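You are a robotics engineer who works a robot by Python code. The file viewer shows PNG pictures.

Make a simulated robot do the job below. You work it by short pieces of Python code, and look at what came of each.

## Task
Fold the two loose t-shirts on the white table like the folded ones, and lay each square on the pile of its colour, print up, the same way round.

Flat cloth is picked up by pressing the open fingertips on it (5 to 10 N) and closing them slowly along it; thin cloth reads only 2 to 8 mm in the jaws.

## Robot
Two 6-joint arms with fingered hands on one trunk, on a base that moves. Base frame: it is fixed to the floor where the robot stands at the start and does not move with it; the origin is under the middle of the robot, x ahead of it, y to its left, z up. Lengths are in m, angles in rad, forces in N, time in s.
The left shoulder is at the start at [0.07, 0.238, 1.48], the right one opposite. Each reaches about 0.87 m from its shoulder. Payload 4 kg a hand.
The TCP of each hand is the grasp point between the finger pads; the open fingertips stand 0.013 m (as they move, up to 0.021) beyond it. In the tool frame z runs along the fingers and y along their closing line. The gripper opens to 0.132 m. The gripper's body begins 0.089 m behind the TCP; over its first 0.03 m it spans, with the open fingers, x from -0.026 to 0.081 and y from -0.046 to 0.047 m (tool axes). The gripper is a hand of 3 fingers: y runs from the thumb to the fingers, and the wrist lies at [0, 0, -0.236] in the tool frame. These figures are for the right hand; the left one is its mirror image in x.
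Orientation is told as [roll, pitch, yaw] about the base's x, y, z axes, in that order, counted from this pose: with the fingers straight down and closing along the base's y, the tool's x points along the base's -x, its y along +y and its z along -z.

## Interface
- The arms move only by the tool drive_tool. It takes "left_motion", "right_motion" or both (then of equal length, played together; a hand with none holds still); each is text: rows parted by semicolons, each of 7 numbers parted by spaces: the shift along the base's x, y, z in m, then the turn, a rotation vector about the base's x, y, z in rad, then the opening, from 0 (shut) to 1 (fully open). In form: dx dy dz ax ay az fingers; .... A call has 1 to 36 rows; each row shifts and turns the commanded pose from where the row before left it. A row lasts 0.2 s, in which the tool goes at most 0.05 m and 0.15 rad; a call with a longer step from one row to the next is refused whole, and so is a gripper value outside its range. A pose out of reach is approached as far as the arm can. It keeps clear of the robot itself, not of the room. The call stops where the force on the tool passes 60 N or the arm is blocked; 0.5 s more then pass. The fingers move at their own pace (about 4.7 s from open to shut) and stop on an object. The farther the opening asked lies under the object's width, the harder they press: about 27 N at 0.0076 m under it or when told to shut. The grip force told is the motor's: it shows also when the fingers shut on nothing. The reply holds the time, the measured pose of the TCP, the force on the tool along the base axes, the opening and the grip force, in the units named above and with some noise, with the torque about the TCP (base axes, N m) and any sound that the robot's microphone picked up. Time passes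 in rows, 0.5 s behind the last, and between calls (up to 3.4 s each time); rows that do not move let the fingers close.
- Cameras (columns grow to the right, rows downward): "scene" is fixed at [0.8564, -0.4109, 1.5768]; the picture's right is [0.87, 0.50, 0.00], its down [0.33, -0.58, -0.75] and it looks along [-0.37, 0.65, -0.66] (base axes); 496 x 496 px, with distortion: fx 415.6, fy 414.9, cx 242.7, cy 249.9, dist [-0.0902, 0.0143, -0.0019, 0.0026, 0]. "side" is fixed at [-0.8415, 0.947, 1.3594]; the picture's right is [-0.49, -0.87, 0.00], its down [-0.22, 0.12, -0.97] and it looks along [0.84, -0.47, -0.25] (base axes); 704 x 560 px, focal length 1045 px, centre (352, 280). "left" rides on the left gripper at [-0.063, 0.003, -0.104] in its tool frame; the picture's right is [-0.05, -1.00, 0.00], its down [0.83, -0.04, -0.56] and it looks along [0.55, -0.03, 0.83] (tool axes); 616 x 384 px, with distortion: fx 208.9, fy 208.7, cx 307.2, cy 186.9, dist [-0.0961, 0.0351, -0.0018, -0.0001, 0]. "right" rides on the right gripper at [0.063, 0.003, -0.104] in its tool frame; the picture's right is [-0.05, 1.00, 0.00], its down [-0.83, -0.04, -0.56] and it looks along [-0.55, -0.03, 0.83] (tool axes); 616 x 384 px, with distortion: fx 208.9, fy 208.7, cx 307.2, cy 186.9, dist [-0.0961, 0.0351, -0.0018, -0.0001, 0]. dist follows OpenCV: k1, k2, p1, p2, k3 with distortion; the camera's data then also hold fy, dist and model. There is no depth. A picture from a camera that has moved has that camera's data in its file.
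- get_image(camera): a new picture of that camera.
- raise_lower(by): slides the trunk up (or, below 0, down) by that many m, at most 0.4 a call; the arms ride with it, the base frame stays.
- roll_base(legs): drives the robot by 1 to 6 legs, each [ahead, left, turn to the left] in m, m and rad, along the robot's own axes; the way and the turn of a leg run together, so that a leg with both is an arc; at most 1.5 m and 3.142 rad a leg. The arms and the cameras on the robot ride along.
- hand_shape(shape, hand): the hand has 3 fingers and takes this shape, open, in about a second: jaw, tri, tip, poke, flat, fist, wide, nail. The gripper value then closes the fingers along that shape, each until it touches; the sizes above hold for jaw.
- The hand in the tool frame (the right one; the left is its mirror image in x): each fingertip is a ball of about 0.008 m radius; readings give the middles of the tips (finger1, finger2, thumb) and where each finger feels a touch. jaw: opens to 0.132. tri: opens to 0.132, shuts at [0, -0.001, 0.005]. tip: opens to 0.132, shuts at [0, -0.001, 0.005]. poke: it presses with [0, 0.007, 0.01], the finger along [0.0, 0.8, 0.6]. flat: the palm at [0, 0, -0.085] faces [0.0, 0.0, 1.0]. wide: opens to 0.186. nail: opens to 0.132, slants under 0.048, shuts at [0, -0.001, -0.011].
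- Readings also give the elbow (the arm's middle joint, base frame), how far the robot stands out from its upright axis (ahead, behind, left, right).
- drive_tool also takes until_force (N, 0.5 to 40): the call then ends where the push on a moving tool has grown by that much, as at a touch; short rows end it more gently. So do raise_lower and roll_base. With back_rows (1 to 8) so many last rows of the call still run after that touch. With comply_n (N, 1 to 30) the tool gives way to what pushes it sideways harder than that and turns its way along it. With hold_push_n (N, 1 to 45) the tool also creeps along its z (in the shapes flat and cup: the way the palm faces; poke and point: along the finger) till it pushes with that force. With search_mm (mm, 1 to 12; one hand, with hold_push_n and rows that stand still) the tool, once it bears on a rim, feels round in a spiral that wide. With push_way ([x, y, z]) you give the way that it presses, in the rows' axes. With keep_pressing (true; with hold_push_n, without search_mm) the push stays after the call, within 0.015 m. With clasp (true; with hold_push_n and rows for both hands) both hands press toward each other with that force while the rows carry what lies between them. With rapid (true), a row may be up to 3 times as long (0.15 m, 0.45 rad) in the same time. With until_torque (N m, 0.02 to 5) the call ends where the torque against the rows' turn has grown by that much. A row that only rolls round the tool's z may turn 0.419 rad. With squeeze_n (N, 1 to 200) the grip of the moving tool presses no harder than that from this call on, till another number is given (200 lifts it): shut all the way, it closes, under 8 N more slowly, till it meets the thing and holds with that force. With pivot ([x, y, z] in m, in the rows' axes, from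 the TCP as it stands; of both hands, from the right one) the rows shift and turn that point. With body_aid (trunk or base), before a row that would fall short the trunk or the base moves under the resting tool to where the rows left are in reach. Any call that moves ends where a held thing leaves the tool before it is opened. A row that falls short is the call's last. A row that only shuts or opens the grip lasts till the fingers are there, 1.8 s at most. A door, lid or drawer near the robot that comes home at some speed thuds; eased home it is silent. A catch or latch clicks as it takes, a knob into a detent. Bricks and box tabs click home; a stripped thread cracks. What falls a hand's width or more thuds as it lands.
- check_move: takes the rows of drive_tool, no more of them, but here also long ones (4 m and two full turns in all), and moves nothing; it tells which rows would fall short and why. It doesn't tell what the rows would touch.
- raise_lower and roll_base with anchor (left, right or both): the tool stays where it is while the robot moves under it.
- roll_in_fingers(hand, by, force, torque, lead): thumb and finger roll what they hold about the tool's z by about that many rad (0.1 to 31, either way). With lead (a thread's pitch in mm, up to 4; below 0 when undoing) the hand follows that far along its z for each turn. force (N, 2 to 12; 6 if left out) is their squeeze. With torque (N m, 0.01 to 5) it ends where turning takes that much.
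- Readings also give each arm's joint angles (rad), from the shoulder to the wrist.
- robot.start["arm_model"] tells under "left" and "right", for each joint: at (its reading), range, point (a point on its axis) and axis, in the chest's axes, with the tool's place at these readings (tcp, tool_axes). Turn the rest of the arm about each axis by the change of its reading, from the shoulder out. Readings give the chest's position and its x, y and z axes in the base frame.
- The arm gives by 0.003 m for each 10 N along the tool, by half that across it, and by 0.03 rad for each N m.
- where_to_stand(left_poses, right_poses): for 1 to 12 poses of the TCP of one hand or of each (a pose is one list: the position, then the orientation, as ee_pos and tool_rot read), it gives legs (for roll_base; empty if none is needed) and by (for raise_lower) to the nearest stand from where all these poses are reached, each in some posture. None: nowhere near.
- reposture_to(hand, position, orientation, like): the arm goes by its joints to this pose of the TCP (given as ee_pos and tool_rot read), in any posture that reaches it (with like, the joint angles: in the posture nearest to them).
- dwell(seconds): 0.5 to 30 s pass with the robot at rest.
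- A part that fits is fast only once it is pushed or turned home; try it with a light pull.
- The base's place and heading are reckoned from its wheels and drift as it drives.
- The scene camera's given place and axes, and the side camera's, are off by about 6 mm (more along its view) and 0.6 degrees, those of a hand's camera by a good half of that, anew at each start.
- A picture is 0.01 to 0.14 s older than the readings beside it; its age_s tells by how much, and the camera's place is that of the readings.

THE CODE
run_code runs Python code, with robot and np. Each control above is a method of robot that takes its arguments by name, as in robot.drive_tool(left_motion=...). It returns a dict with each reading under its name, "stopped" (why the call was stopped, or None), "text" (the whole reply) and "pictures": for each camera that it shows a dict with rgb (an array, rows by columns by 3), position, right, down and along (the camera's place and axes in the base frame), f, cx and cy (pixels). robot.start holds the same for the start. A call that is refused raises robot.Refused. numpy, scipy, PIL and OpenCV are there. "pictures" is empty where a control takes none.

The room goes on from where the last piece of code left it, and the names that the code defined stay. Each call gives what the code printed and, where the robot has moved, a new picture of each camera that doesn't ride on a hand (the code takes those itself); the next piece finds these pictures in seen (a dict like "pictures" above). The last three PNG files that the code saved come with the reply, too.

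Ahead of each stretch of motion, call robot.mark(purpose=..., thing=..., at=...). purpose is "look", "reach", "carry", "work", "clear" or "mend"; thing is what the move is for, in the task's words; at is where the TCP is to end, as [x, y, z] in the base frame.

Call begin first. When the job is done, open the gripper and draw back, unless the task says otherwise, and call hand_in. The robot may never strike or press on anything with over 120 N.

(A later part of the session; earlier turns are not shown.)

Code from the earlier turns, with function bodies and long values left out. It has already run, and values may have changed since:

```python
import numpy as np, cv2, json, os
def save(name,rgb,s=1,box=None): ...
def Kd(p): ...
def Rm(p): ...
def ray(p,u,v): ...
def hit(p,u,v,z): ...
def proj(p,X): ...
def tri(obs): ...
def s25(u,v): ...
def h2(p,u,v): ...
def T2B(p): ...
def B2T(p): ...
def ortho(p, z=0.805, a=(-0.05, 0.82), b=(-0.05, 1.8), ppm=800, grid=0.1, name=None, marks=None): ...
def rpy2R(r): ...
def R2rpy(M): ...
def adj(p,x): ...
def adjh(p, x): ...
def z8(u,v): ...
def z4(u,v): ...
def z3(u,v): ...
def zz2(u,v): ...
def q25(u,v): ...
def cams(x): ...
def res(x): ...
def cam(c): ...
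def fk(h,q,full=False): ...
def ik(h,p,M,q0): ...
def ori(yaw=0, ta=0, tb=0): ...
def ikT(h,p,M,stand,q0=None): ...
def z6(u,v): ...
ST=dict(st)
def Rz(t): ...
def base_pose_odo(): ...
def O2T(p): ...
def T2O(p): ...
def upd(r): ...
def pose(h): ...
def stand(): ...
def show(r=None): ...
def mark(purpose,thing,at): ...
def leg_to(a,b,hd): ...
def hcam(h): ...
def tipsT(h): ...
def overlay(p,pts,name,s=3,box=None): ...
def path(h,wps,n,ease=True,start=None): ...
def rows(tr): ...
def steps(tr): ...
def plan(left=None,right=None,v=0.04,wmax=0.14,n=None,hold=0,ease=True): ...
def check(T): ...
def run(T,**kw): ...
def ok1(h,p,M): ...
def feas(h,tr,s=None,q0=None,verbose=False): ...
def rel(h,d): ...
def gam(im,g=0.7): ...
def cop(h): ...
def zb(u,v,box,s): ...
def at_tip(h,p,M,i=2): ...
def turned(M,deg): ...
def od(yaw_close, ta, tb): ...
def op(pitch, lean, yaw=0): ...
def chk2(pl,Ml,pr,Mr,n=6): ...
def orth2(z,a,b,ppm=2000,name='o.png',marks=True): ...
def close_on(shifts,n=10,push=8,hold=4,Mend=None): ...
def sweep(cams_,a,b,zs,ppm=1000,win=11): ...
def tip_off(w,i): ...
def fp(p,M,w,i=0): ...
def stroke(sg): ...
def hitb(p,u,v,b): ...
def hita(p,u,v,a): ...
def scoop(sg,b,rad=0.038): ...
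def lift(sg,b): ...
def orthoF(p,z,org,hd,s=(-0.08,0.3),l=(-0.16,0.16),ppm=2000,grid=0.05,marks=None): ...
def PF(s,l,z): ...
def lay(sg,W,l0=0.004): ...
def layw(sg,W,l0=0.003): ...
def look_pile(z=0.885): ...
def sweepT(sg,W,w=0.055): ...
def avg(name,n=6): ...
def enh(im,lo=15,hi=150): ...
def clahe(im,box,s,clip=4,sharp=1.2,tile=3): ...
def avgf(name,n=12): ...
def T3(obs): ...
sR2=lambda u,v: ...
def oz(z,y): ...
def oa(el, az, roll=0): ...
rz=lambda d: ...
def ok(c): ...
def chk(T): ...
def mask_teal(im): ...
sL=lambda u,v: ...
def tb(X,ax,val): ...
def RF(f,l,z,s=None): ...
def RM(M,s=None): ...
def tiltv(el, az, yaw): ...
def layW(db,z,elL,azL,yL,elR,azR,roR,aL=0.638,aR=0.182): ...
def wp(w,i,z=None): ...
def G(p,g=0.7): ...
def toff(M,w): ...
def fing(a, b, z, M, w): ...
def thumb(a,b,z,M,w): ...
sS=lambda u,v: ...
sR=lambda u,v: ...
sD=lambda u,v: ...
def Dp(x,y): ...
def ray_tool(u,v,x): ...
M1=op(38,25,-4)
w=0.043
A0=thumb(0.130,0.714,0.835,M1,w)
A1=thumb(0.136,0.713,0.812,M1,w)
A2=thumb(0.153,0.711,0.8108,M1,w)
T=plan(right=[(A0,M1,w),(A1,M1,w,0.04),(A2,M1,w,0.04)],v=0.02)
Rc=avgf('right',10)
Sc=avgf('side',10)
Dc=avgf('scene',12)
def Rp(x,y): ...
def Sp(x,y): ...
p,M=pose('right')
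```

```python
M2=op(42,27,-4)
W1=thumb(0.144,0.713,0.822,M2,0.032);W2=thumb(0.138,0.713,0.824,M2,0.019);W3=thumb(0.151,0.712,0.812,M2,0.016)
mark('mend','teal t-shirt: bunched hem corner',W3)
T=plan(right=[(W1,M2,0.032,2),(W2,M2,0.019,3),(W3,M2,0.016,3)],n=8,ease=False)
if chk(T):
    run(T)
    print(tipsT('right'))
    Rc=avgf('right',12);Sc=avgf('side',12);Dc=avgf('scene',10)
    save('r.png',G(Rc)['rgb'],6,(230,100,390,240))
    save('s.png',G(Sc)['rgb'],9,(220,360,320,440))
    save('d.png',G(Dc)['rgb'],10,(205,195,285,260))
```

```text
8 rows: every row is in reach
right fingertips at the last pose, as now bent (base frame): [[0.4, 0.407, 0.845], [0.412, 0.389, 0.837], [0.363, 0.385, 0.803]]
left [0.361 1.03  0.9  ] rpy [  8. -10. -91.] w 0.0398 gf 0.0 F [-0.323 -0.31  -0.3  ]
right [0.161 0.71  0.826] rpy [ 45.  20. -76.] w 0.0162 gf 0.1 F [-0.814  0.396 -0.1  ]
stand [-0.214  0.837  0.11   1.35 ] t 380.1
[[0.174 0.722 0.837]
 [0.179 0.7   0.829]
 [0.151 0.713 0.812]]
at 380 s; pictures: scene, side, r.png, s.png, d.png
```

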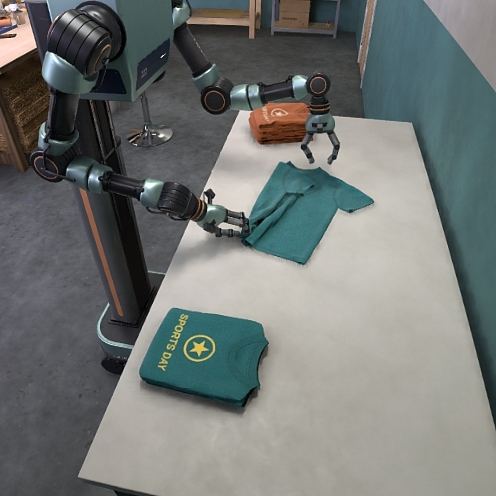

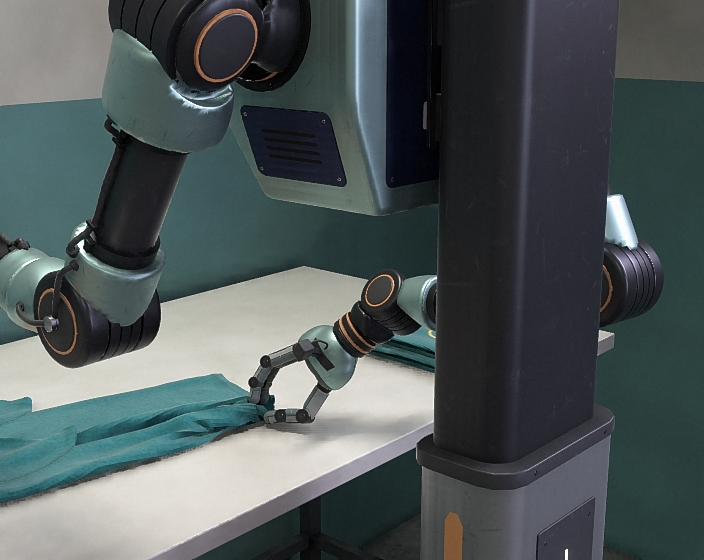

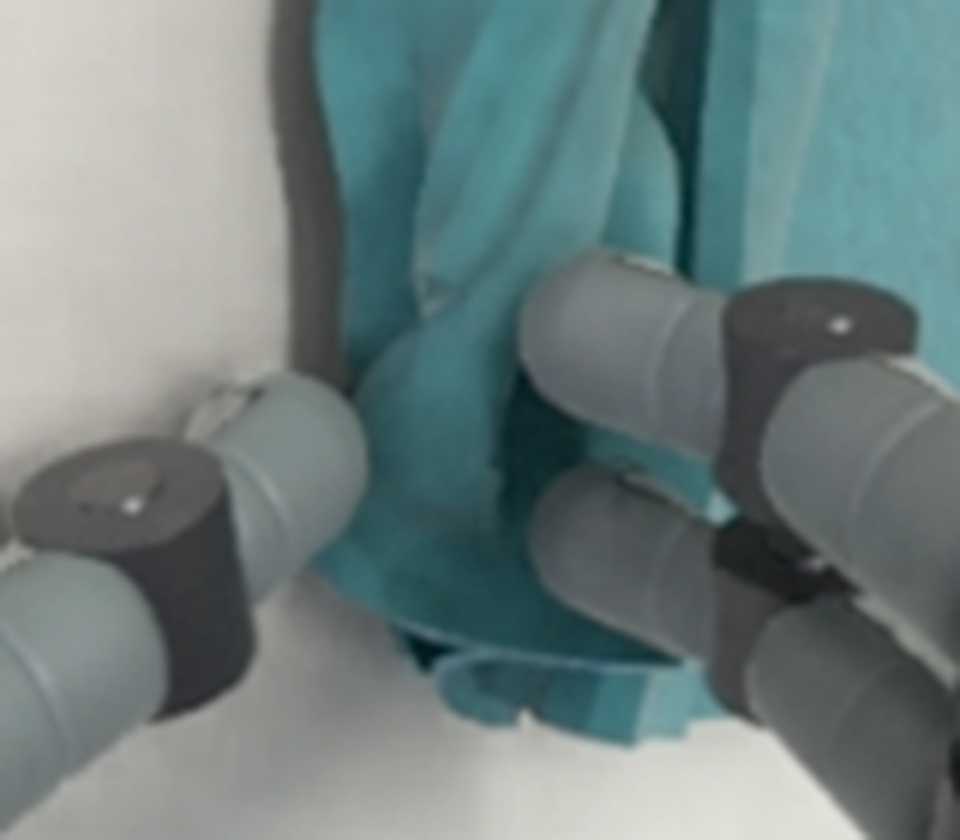

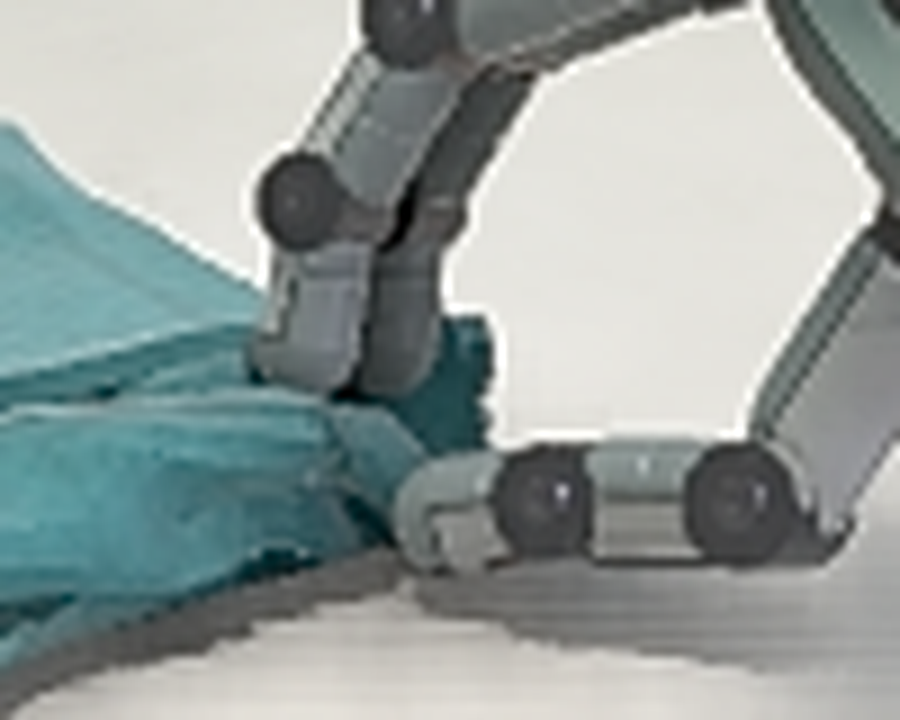

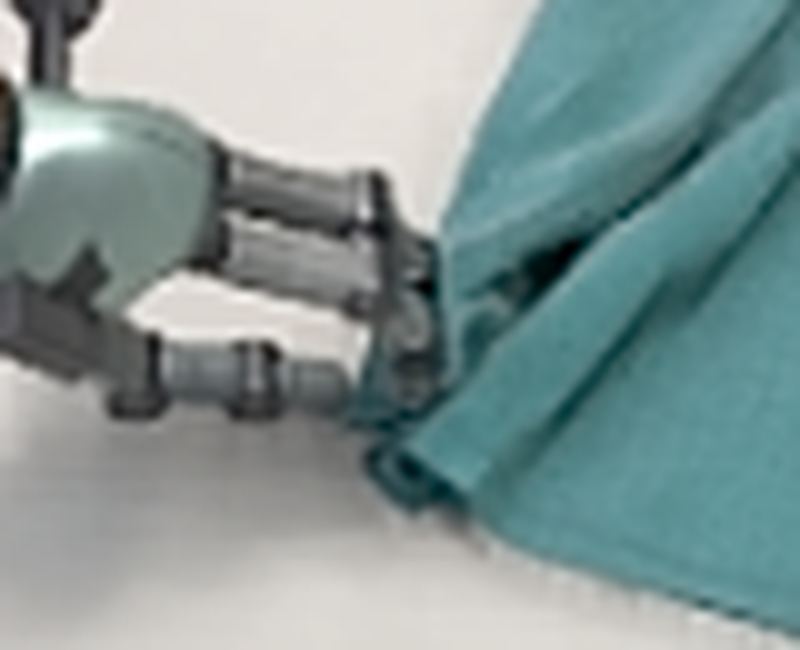

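```python
M3=op(35,26,-4)
C1=thumb(0.155,0.712,0.8095,M3,0.014);C2=thumb(0.159,0.712,0.8098,M3,0.006)
print(C1+toff(M3,0.014),C2+toff(M3,0.006))
mark('mend','teal t-shirt: bunched hem corner',C2)
T=plan(right=[(C1,M3,0.016,2),(C2,M3,0.0,3)],n=5,ease=False,hold=3)
if chk(T):
    run(T)
    print(tipsT('right'))
    Rc=avgf('right',12);Sc=avgf('side',12);Dc=avgf('scene',10)
    save('r.png',G(Rc)['rgb'],6,(230,100,390,240))
    save('s.png',G(Sc)['rgb'],9,(220,360,320,440))
    save('d.png',G(Dc)['rgb'],10,(205,195,285,260))
```

```text
[[0.183 0.7   0.822]
 [0.179 0.722 0.831]
 [0.155 0.712 0.809]] [[0.181 0.7   0.818]
 [0.176 0.722 0.827]
 [0.159 0.712 0.81 ]]
8 rows: every row is in reach
right fingertips at the last pose, as now bent (base frame): [[0.396, 0.407, 0.829], [0.408, 0.388, 0.821], [0.376, 0.389, 0.807]]
left [0.361 1.03  0.9  ] rpy [  8. -10. -91.] w 0.0398 gf 0.1 F [-0.295 -0.532 -0.3  ]
right [0.167 0.71  0.82 ] rpy [ 38.  21. -78.] w 0.005 gf 20.4 F [-1.143 -0.23   0.5  ]
stand [-0.214  0.837  0.11   1.35 ] t 382.4
[[0.172 0.722 0.826]
 [0.176 0.7   0.818]
 [0.164 0.711 0.815]]
at 382 s; pictures: scene, side, r.png, s.png, d.png
```

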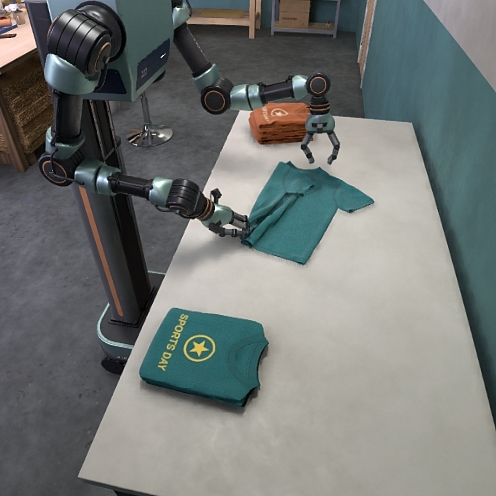

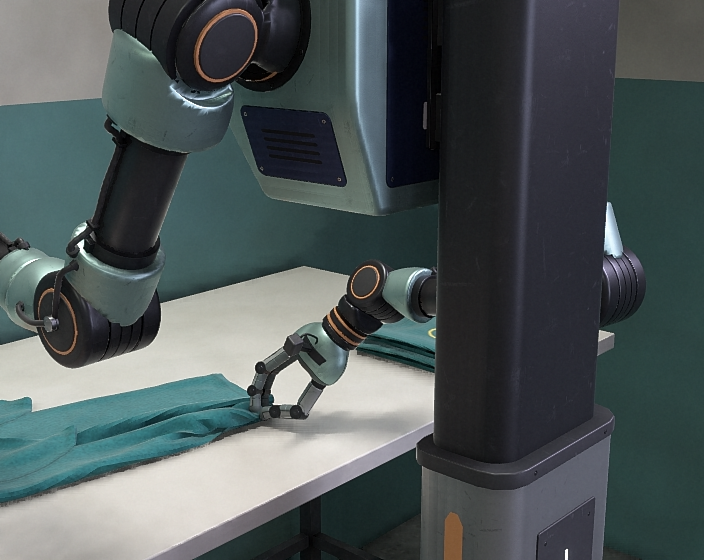

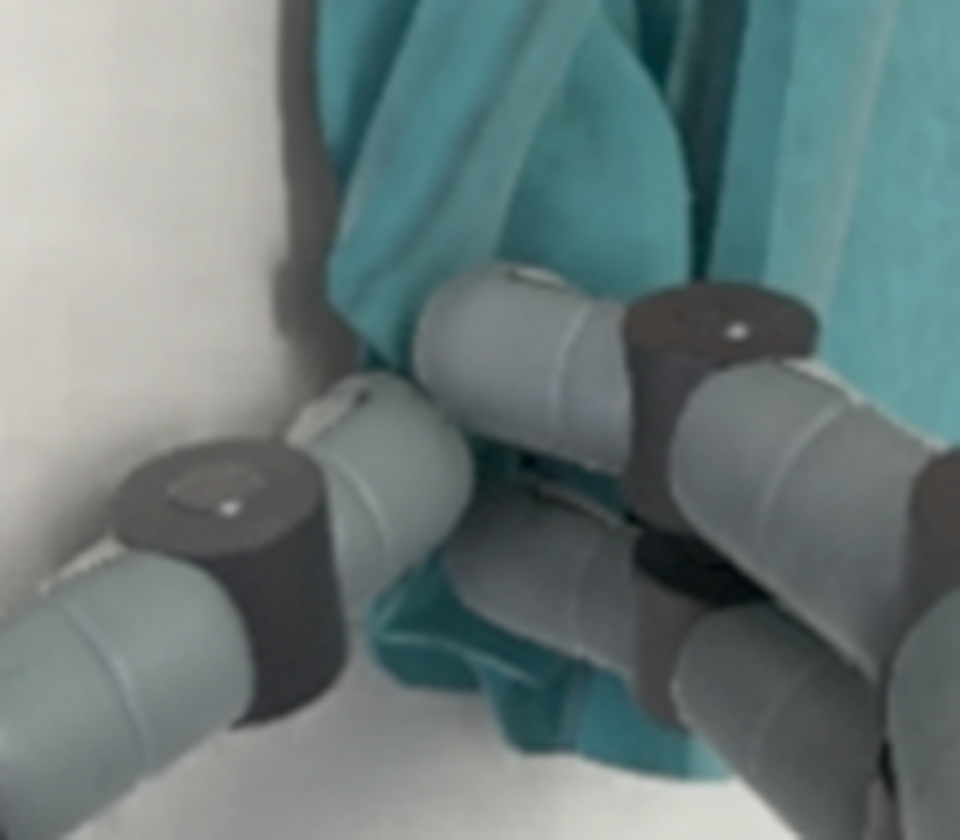

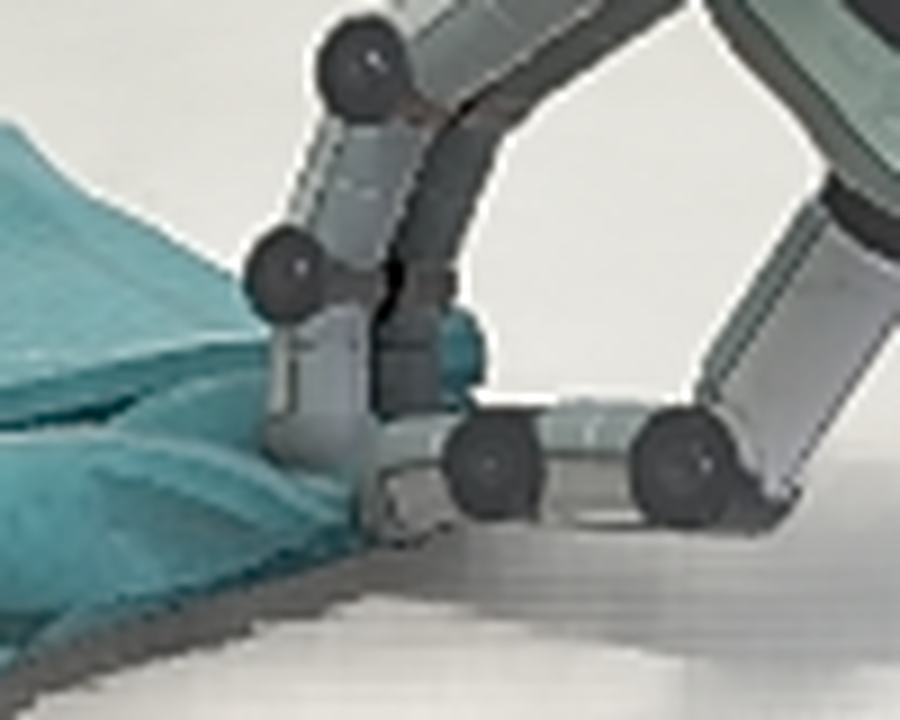

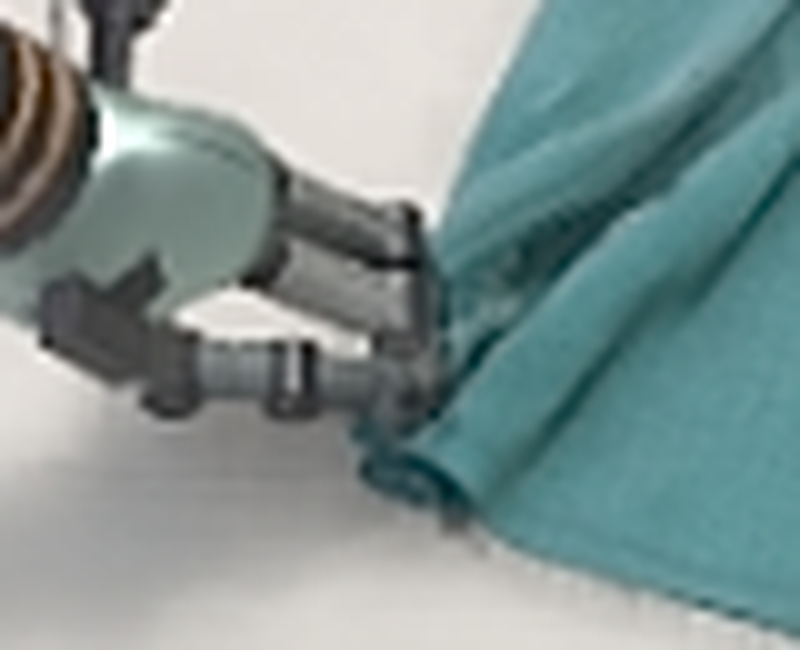

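```python
print(ST['text'][-900:] if 'text' in ST else [k for k in ST])
p,M=pose('right')
L=p+np.array([-0.006,0.002,0.025])
mark('mend','teal t-shirt: bunched hem corner',L)
T=plan(right=[(L,op(28,25,-4),0.0)],n=3,ease=False)
r=run(T)
print(ST['right_fingertips'])
Rc=avgf('right',12);Sc=avgf('side',12);Dc=avgf('scene',10)
save('r.png',G(Rc)['rgb'],6,(230,100,390,240))
save('s.png',G(Sc)['rgb'],9,(220,360,320,440))
save('d.png',G(Dc)['rgb'],10,(205,195,285,260))
```

```text
, -0.03, 0.0041]]
left_joint angles: [0.419, -0.012, 0.0, 1.443, 0.164, -1.716, 0.024]
left_elbow: [0.124, 0.68, 1.069]
right_ee_pos: [0.3881, 0.3905, 0.82]
right_tool_rot: [0.67, 0.37, -1.019]
right_ft_force: [-1.0, -0.6, 0.5]
right_mean force: [-1.05, -0.43, 0.47]
right_moment: [0.07, -0.14, -0.07]
right_gripper_width: 0.005
right_grip_force: 20.4
right_shape: jaw
right_fingertips: [[0.0125, 0.0067, 0.0033], [-0.0119, 0.0069, 0.0028], [-0.0004, -0.0051, 0.0024]]
right_joint angles: [-0.52, -0.063, 0.0, 1.983, 0.506, -0.906, -0.328]
right_elbow: [0.003, 0.157, 1.057]
right joints allow a turn about the tool's z of: [3.316, -2.618]
trunk travel left (down, up): [-0.795, 0.145]
robot x, y, heading: [-0.0131, 0.3825, 0.344]
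stands out: [0.63, 0.27, 0.29, 0.3]
chest position: [-0.0097, 0.3835, 1.3495]
chest axes: [[0.9412, 0.3378, -0.0016], [-0.3378, 0.9412, -0.0001], [0.0014, 0.0006, 1.0]]
left [0.361 1.03  0.9  ] rpy [  8. -10. -91.] w 0.0398 gf 0.1 F [-0.228 -0.343 -0.3  ]
right [0.161 0.712 0.845] rpy [ 30.  22. -81.] w 0.0027 gf 27.1 F [-0.599  0.107  0.2  ]
stand [-0.214  0.837  0.11   1.35 ] t 383.5
[[0.013, 0.0054, 0.0027], [-0.0117, 0.006, 0.0034], [-0.0004, -0.0051, 0.0024]]
at 383 s; pictures: scene, side, r.png, s.png, d.png
```

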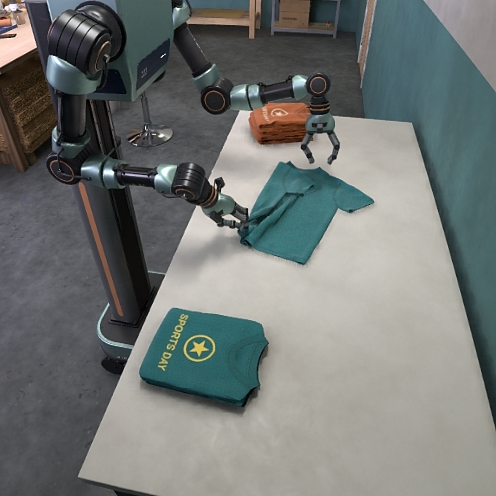

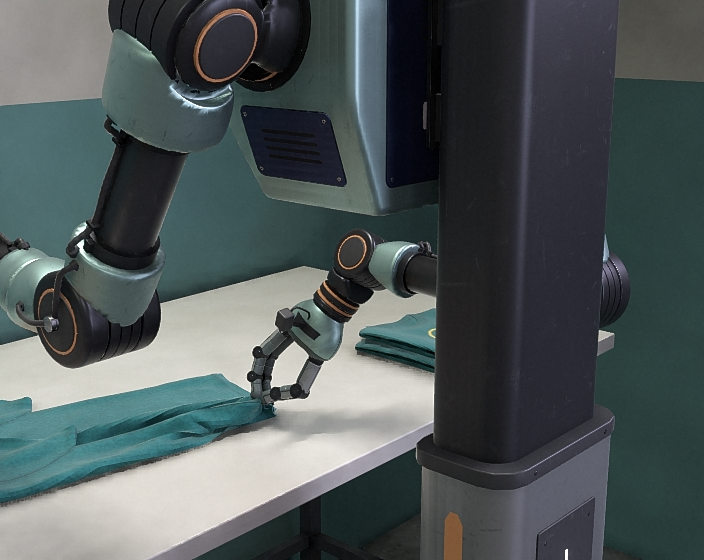

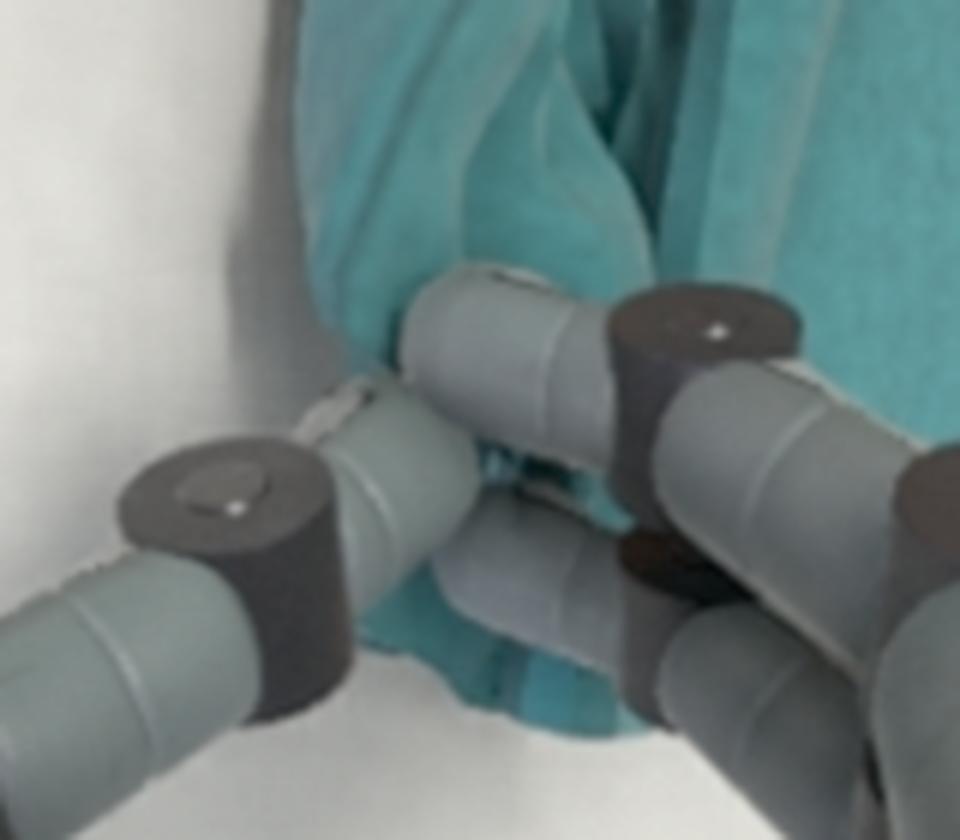

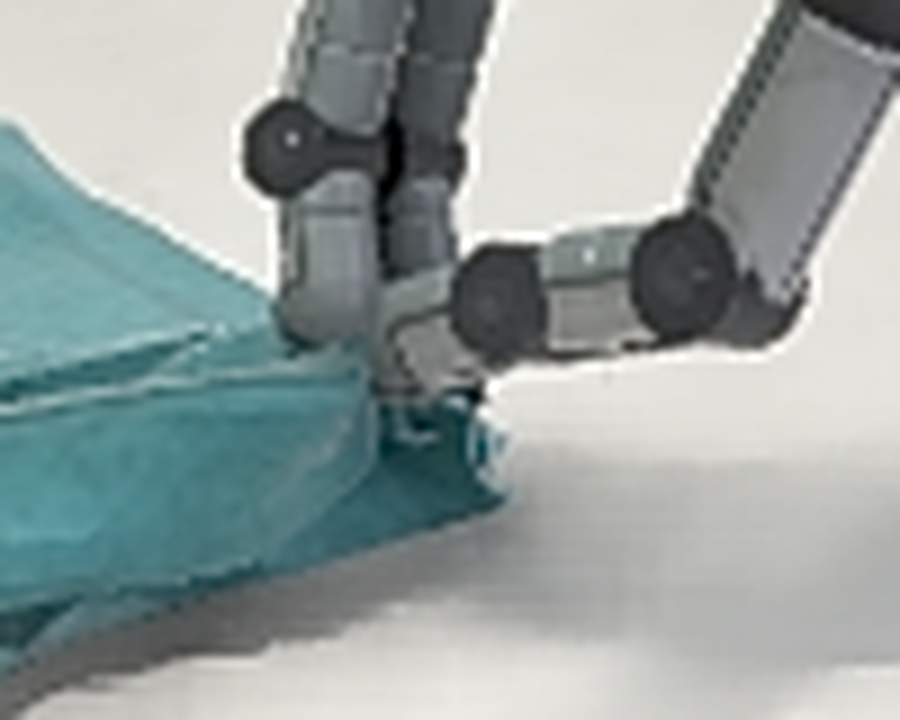

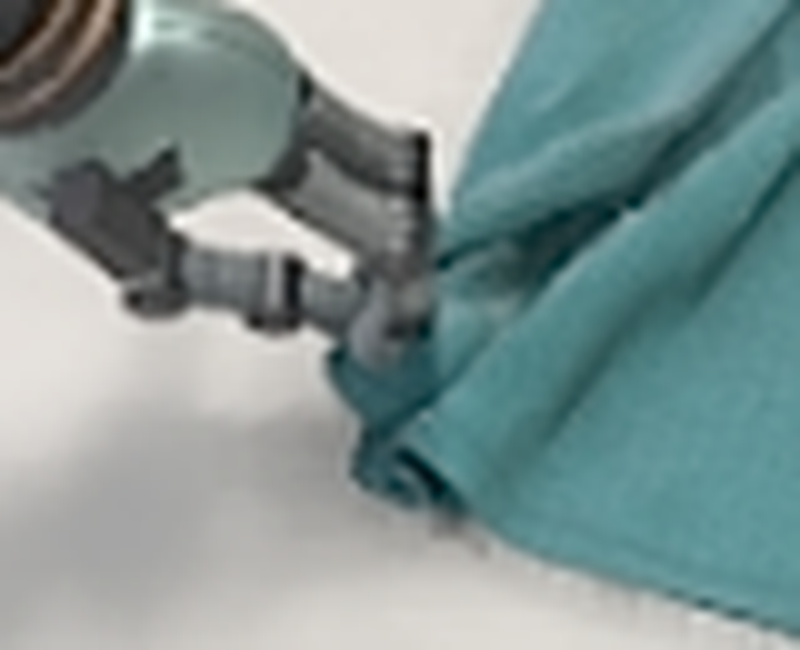

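```python
ML=op(4,-27,0); wl=0.06
PL=thumb(0.316,0.858,0.830,ML,wl)
print(PL,PL+toff(ML,wl))
L=np.array([0.135,0.718,0.905])
mark('mend','teal t-shirt: pull the pleats out of the hem',L)
T=plan(right=[(L,op(20,25,-4),0.0)],left=[(PL+np.array([0,0.04,0.04]),op(5,-22,0),wl),(PL,ML,wl)],v=0.03)
if chk(T):
    r=run(T)
    Rc=avgf('right',8);Sc=avgf('side',8);Dc=avgf('scene',8)
    save('r.png',G(Rc)['rgb'],3,(130,0,480,300))
    save('s.png',G(Sc)['rgb'],4,(90,310,350,490))
    save('d.png',G(Dc)['rgb'],6,(205,145,385,275))
```

```text
[0.355 0.86  0.836] [[0.392 0.847 0.84 ]
 [0.393 0.868 0.829]
 [0.316 0.858 0.83 ]]
8 rows: left hand would fall short: row 7, 8 (row 7: the arm would meet the robot's body; short by 0.022 m and 0.035 rad; the last pose is in reach with the trunk moved by 0.05 m; with body_aid the robot looks for a place from which the rows are in reach)
right hand would fall short: row 7, 8 (row 7: the arm would meet the robot's body; short by 0.008 m and 0.017 rad; the last pose is in reach with the trunk moved by 0.05 m; with body_aid the robot looks for a place from which the rows are in reach)
left fingertips at the last pose, as now bent (base frame): [[0.545, 0.592, 0.839], [0.539, 0.612, 0.828], [0.488, 0.584, 0.83]]
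right fingertips at the last pose, as now bent (base frame): [[0.356, 0.4, 0.909], [0.366, 0.38, 0.899], [0.35, 0.387, 0.901]]
at 383 s; pictures: scene, side
```

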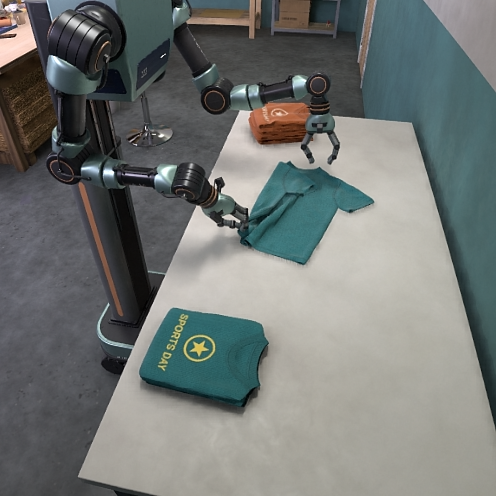

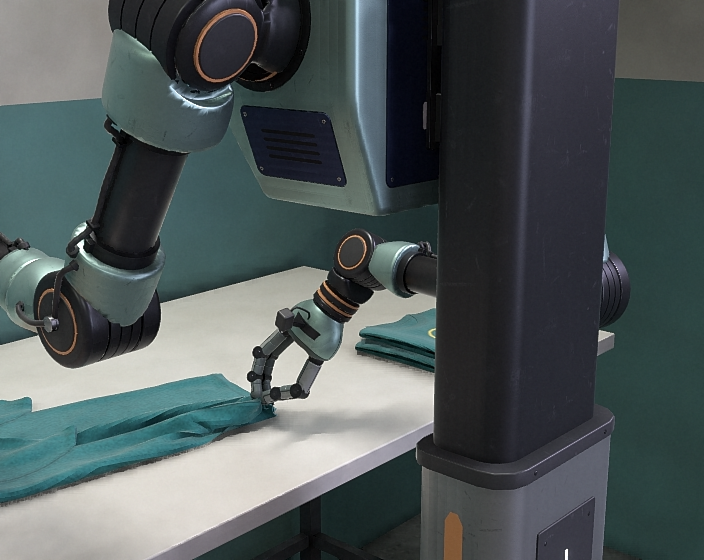

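```python
ML=op(5,-33,0); wl=0.06
PL=thumb(0.318,0.864,0.830,ML,wl); PL2=thumb(0.318,0.864,0.814,ML,wl)
print(PL,PL+toff(ML,wl))
L=np.array([0.135,0.718,0.905]); MR=op(15,31,-2)
Tfull=plan(right=[(L,MR,0.0,2),((0.08,0.725,0.915),op(6,34),0.0,1),((0.035,0.73,0.87),op(3,35),0.0,1)],left=[(PL+np.array([0,0.04,0.04]),op(5,-26,0),wl,1),(PL,ML,wl,1),(PL2,ML,wl,2)],v=0.04)
print(chk(Tfull))
mark('mend','teal t-shirt: pull the pleats out of the hem',L)
T=plan(right=[(L,MR,0.0)],left=[(PL+np.array([0,0.04,0.04]),op(5,-26,0),wl),(PL,ML,wl)],v=0.03)
if chk(T):
    r=run(T)
    Rc=avgf('right',8);Sc=avgf('side',8);Dc=avgf('scene',8)
    save('r.png',G(Rc)['rgb'],3,(130,0,480,300))
    save('s.png',G(Sc)['rgb'],4,(90,310,350,490))
    save('d.png',G(Dc)['rgb'],6,(205,145,385,275))
```

```text
[0.357 0.866 0.837] [[0.394 0.853 0.842]
 [0.395 0.874 0.829]
 [0.318 0.864 0.83 ]]
12 rows: every row is in reach
left fingertips at the last pose, as now bent (base frame): [[0.545, 0.599, 0.825], [0.539, 0.618, 0.812], [0.488, 0.59, 0.814]]
right fingertips at the last pose, as now bent (base frame): [[0.257, 0.378, 0.874], [0.265, 0.36, 0.86], [0.251, 0.364, 0.867]]
True
8 rows: every row is in reach
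left fingertips at the last pose, as now bent (base frame): [[0.544, 0.599, 0.841], [0.539, 0.618, 0.828], [0.488, 0.59, 0.831]]
right fingertips at the last pose, as now bent (base frame): [[0.355, 0.4, 0.909], [0.365, 0.381, 0.898], [0.35, 0.387, 0.901]]
left [0.357 0.866 0.837] rpy [  6. -33. -93.] w 0.0591 gf 0.2 F [-0.503 -1.413 -0.7  ]
right [0.135 0.717 0.904] rpy [ 17.  30. -83.] w 0.0021 gf 27.0 F [-0.72   0.363 -0.1  ]
stand [-0.214  0.837  0.11   1.35 ] t 385.7
at 386 s; pictures: scene, side, r.png, s.png, d.png
```

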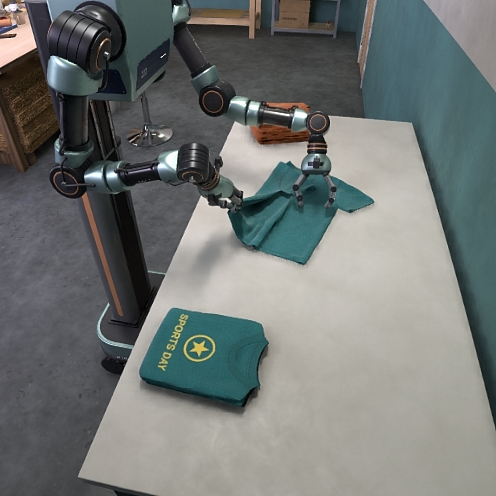

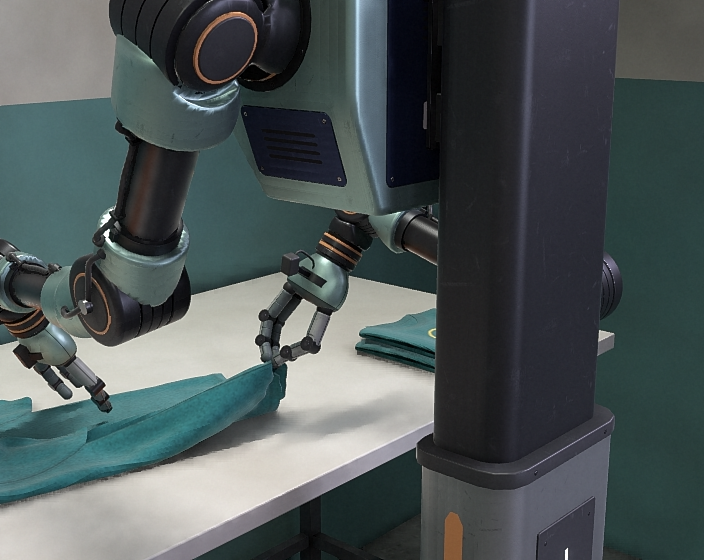

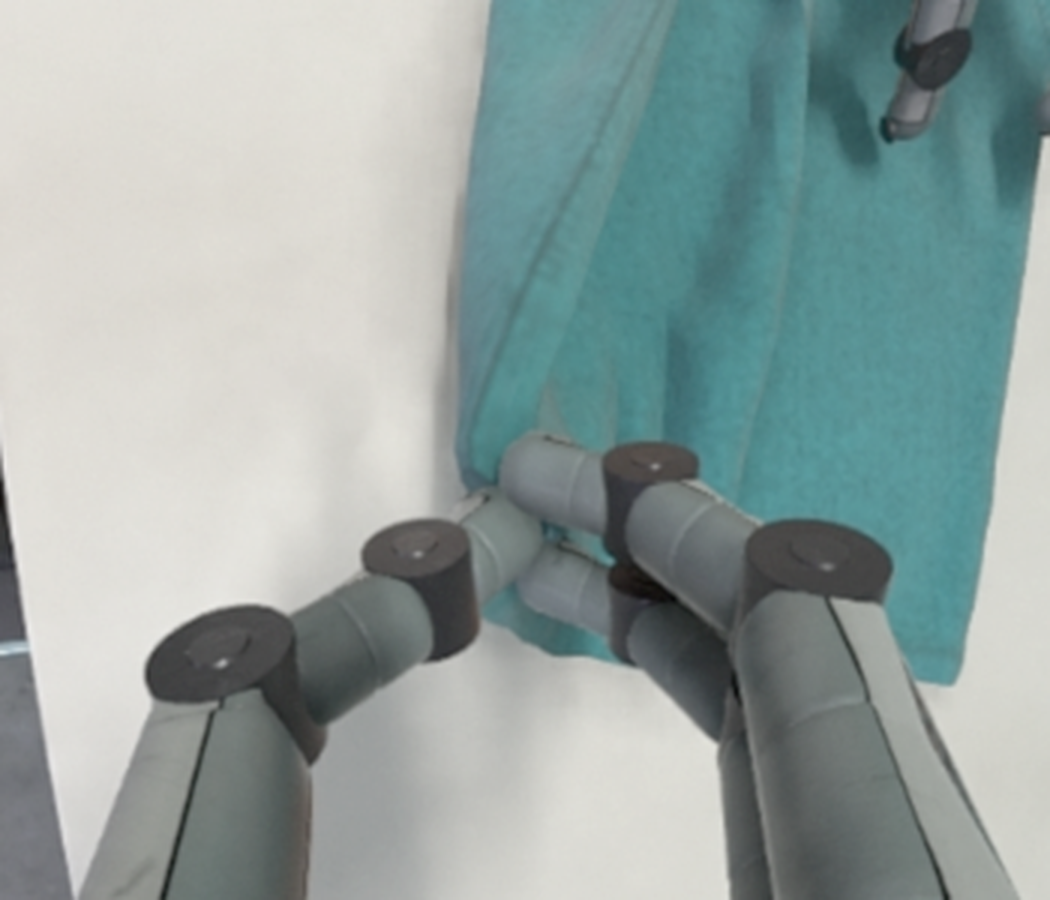

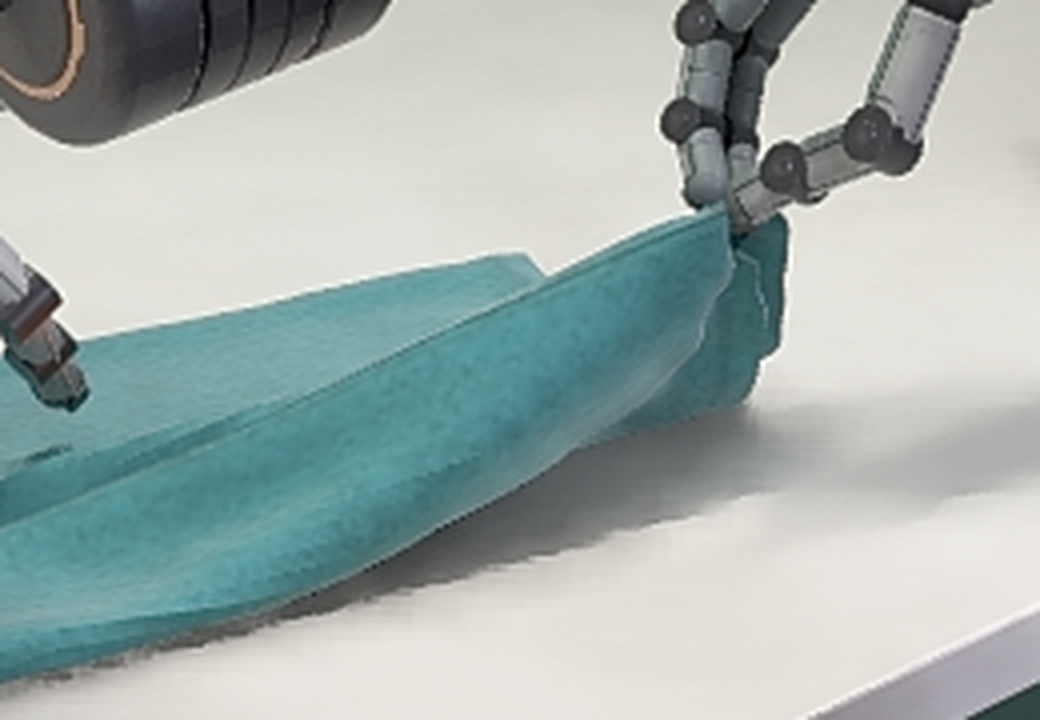

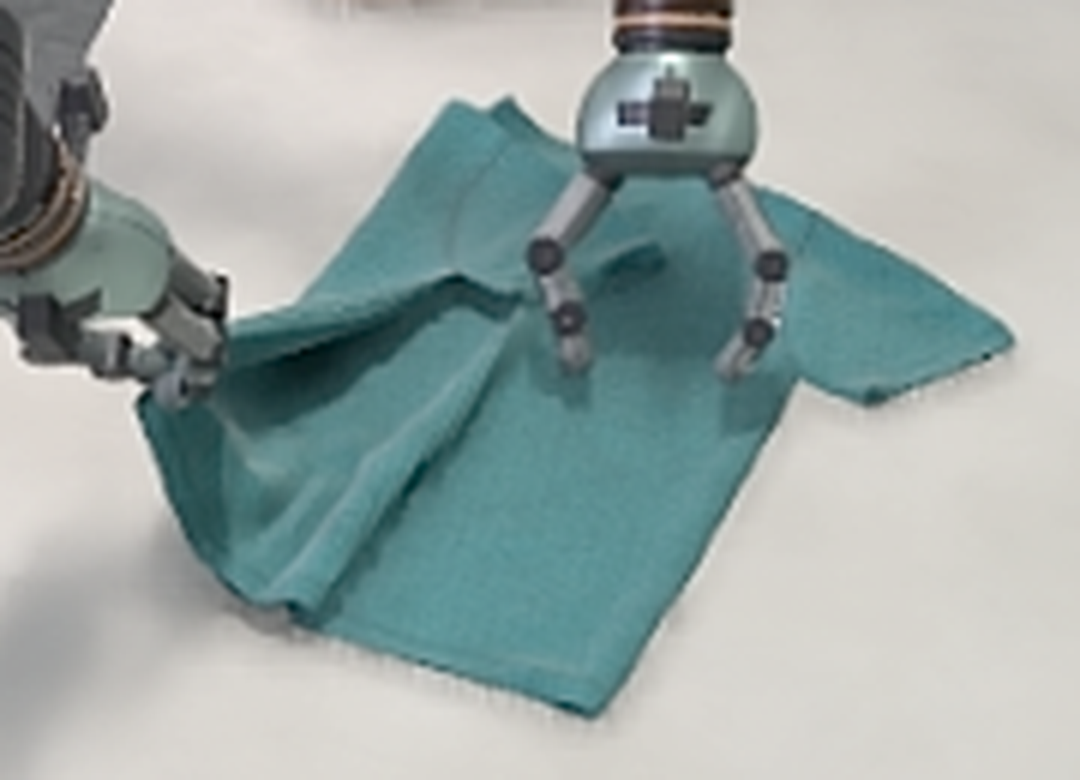

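```python
mark('mend','teal t-shirt: steady the far half',PL2)
T=plan(left=[(PL2-np.array([0,0,0.004]),ML,wl)],n=4,ease=False)
r=run(T,until_force=5)
print(tipsT('left'))
L=np.array([0.075,0.742,0.895])
mark('mend','teal t-shirt: pull the pleats out of the hem',L)
T=plan(right=[((0.105,0.73,0.915),op(8,34,-2),0.0),(L,op(3,37,-2),0.0)],v=0.016)
if chk(T):
    r=run(T)
    Rc=avgf('right',8);Sc=avgf('side',8);Dc=avgf('scene',8)
    save('r.png',G(Rc)['rgb'],2,(130,0,580,350))
    save('s.png',G(Sc)['rgb'],3,(0,310,380,520))
    save('d.png',G(Dc)['rgb'],6,(195,145,385,275))
```

```text
STOPPED stopped in row 4 (left hand): the force on the tool changed by as much as was asked; the commanded pose now lies on the row's line, as far along as the tool got
left [0.357 0.866 0.818] rpy [  6. -33. -93.] w 0.0595 gf 0.0 F [-0.497 -1.097  0.   ]
right [0.135 0.717 0.904] rpy [ 17.  30. -83.] w 0.0021 gf 26.6 F [-0.565  0.201 -0.1  ]
stand [-0.214  0.837  0.11   1.35 ] t 387.5
[[0.394 0.853 0.824]
 [0.396 0.873 0.811]
 [0.319 0.864 0.811]]
6 rows: every row is in reach
right fingertips at the last pose, as now bent (base frame): [[0.29, 0.402, 0.9], [0.299, 0.385, 0.886], [0.285, 0.39, 0.893]]
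left [0.357 0.866 0.818] rpy [  6. -33. -93.] w 0.0595 gf 0.0 F [-0.436 -1.225 -0.1  ]
right [0.074 0.742 0.896] rpy [  4.  37. -90.] w 0.0019 gf 27.3 F [-0.699 -0.176 -0.2  ]
stand [-0.214  0.837  0.11   1.35 ] t 389.1
at 389 s; pictures: scene, side, r.png, s.png, d.png
```

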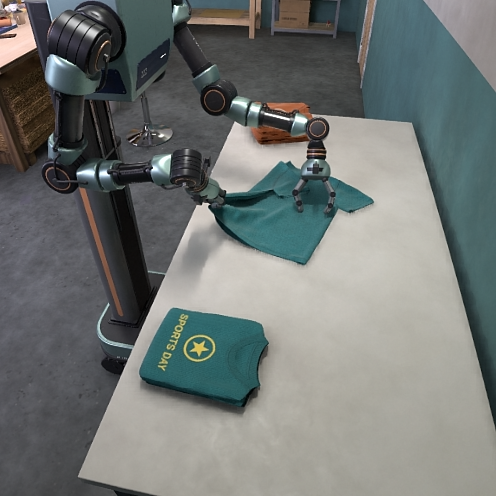

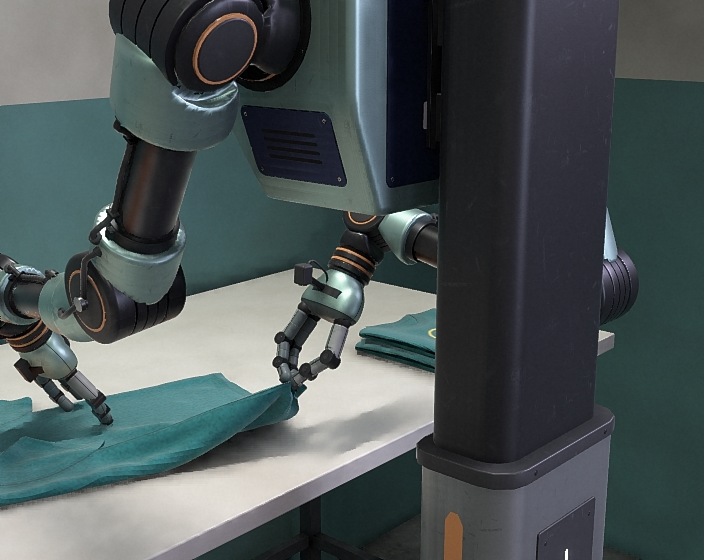

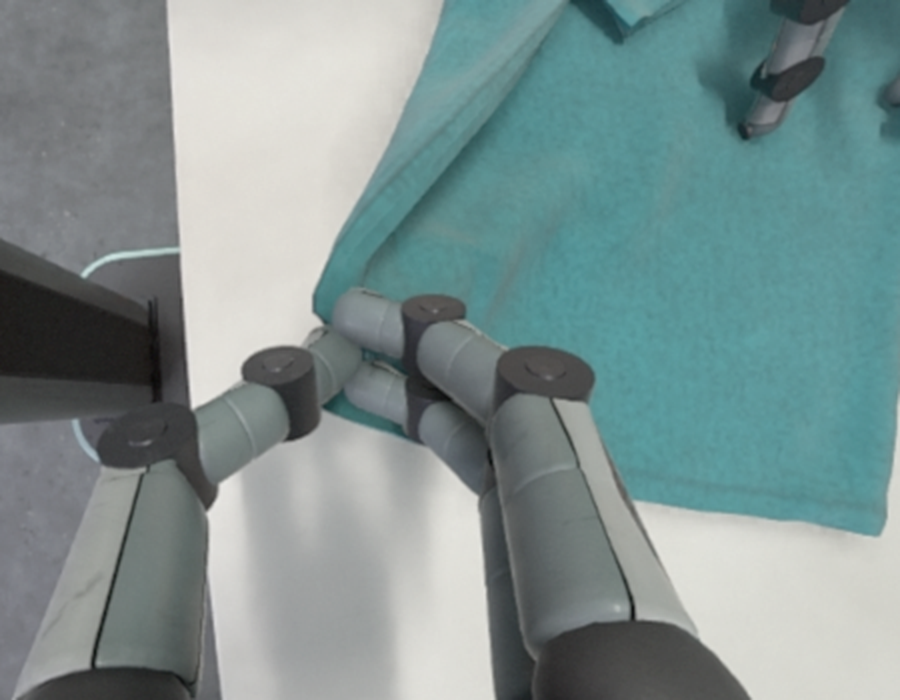

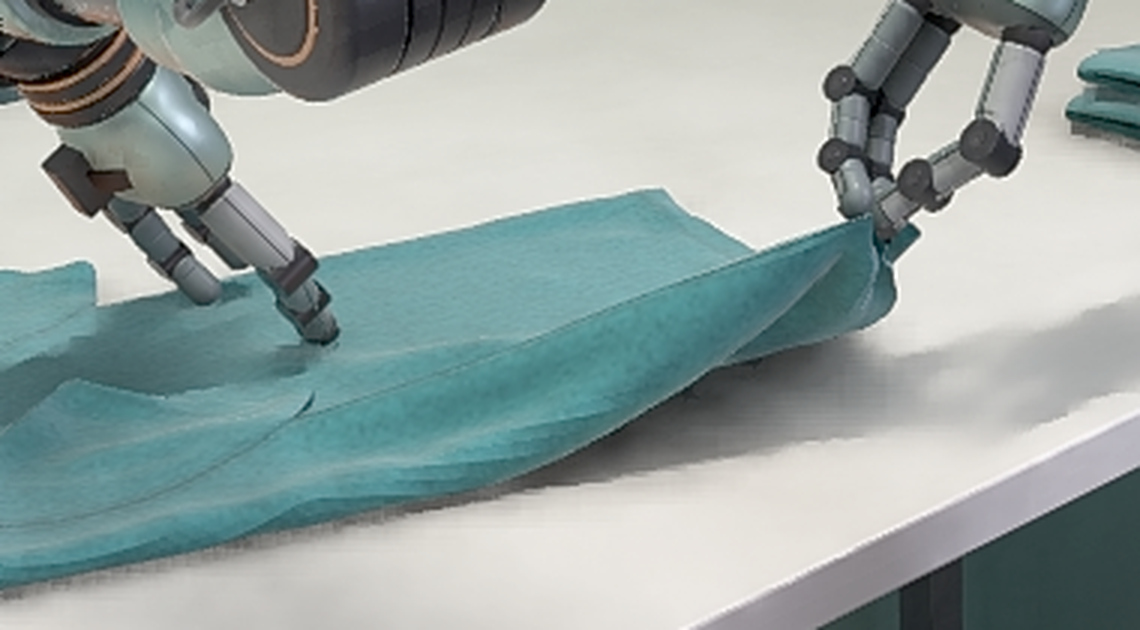

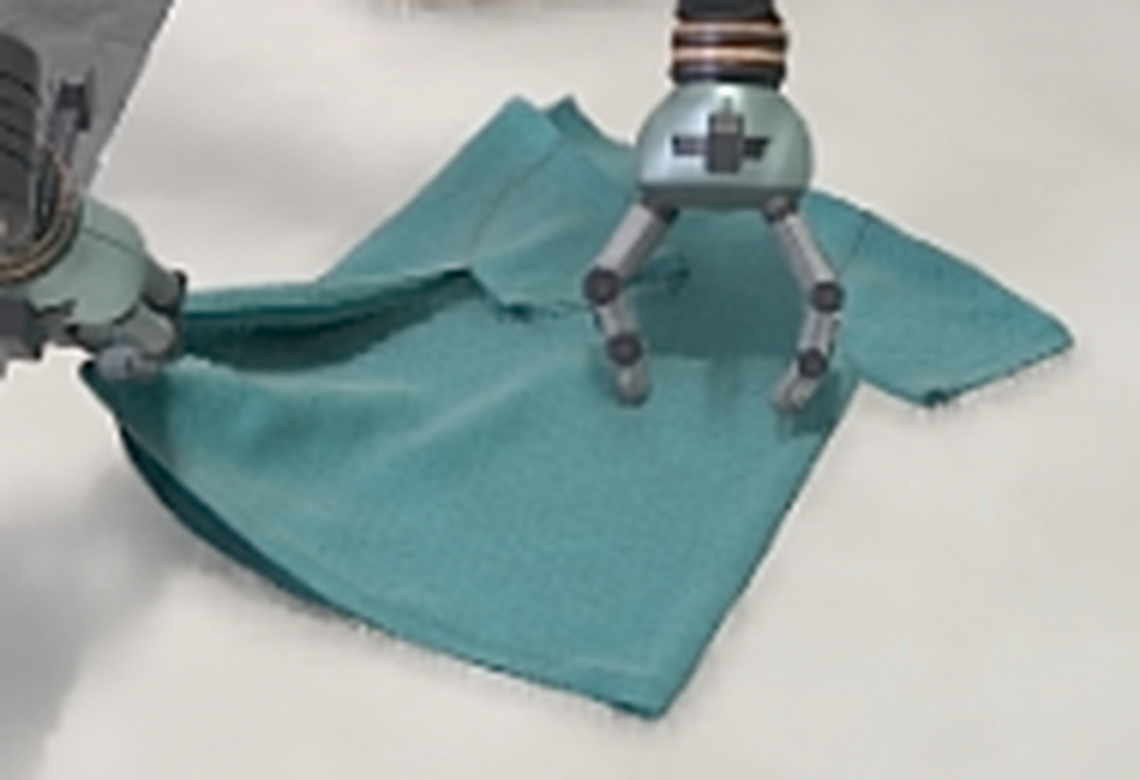

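```python
Lc=avgf('left',6)
o1=ortho(G(Dc),z=0.805,a=(0.0,0.6),b=(0.55,1.25),ppm=1300,grid=0.1,name='o.png')
o2=ortho(G(Rc),z=0.805,a=(0.0,0.6),b=(0.55,1.25),ppm=1300,grid=0.1,name='o2.png')
o3=ortho(G(Sc),z=0.81,a=(0.0,0.6),b=(0.55,1.25),ppm=1300,grid=0.1,name='o3.png')
```

```text
at 389 s; pictures: o.png, o2.png, o3.png
```

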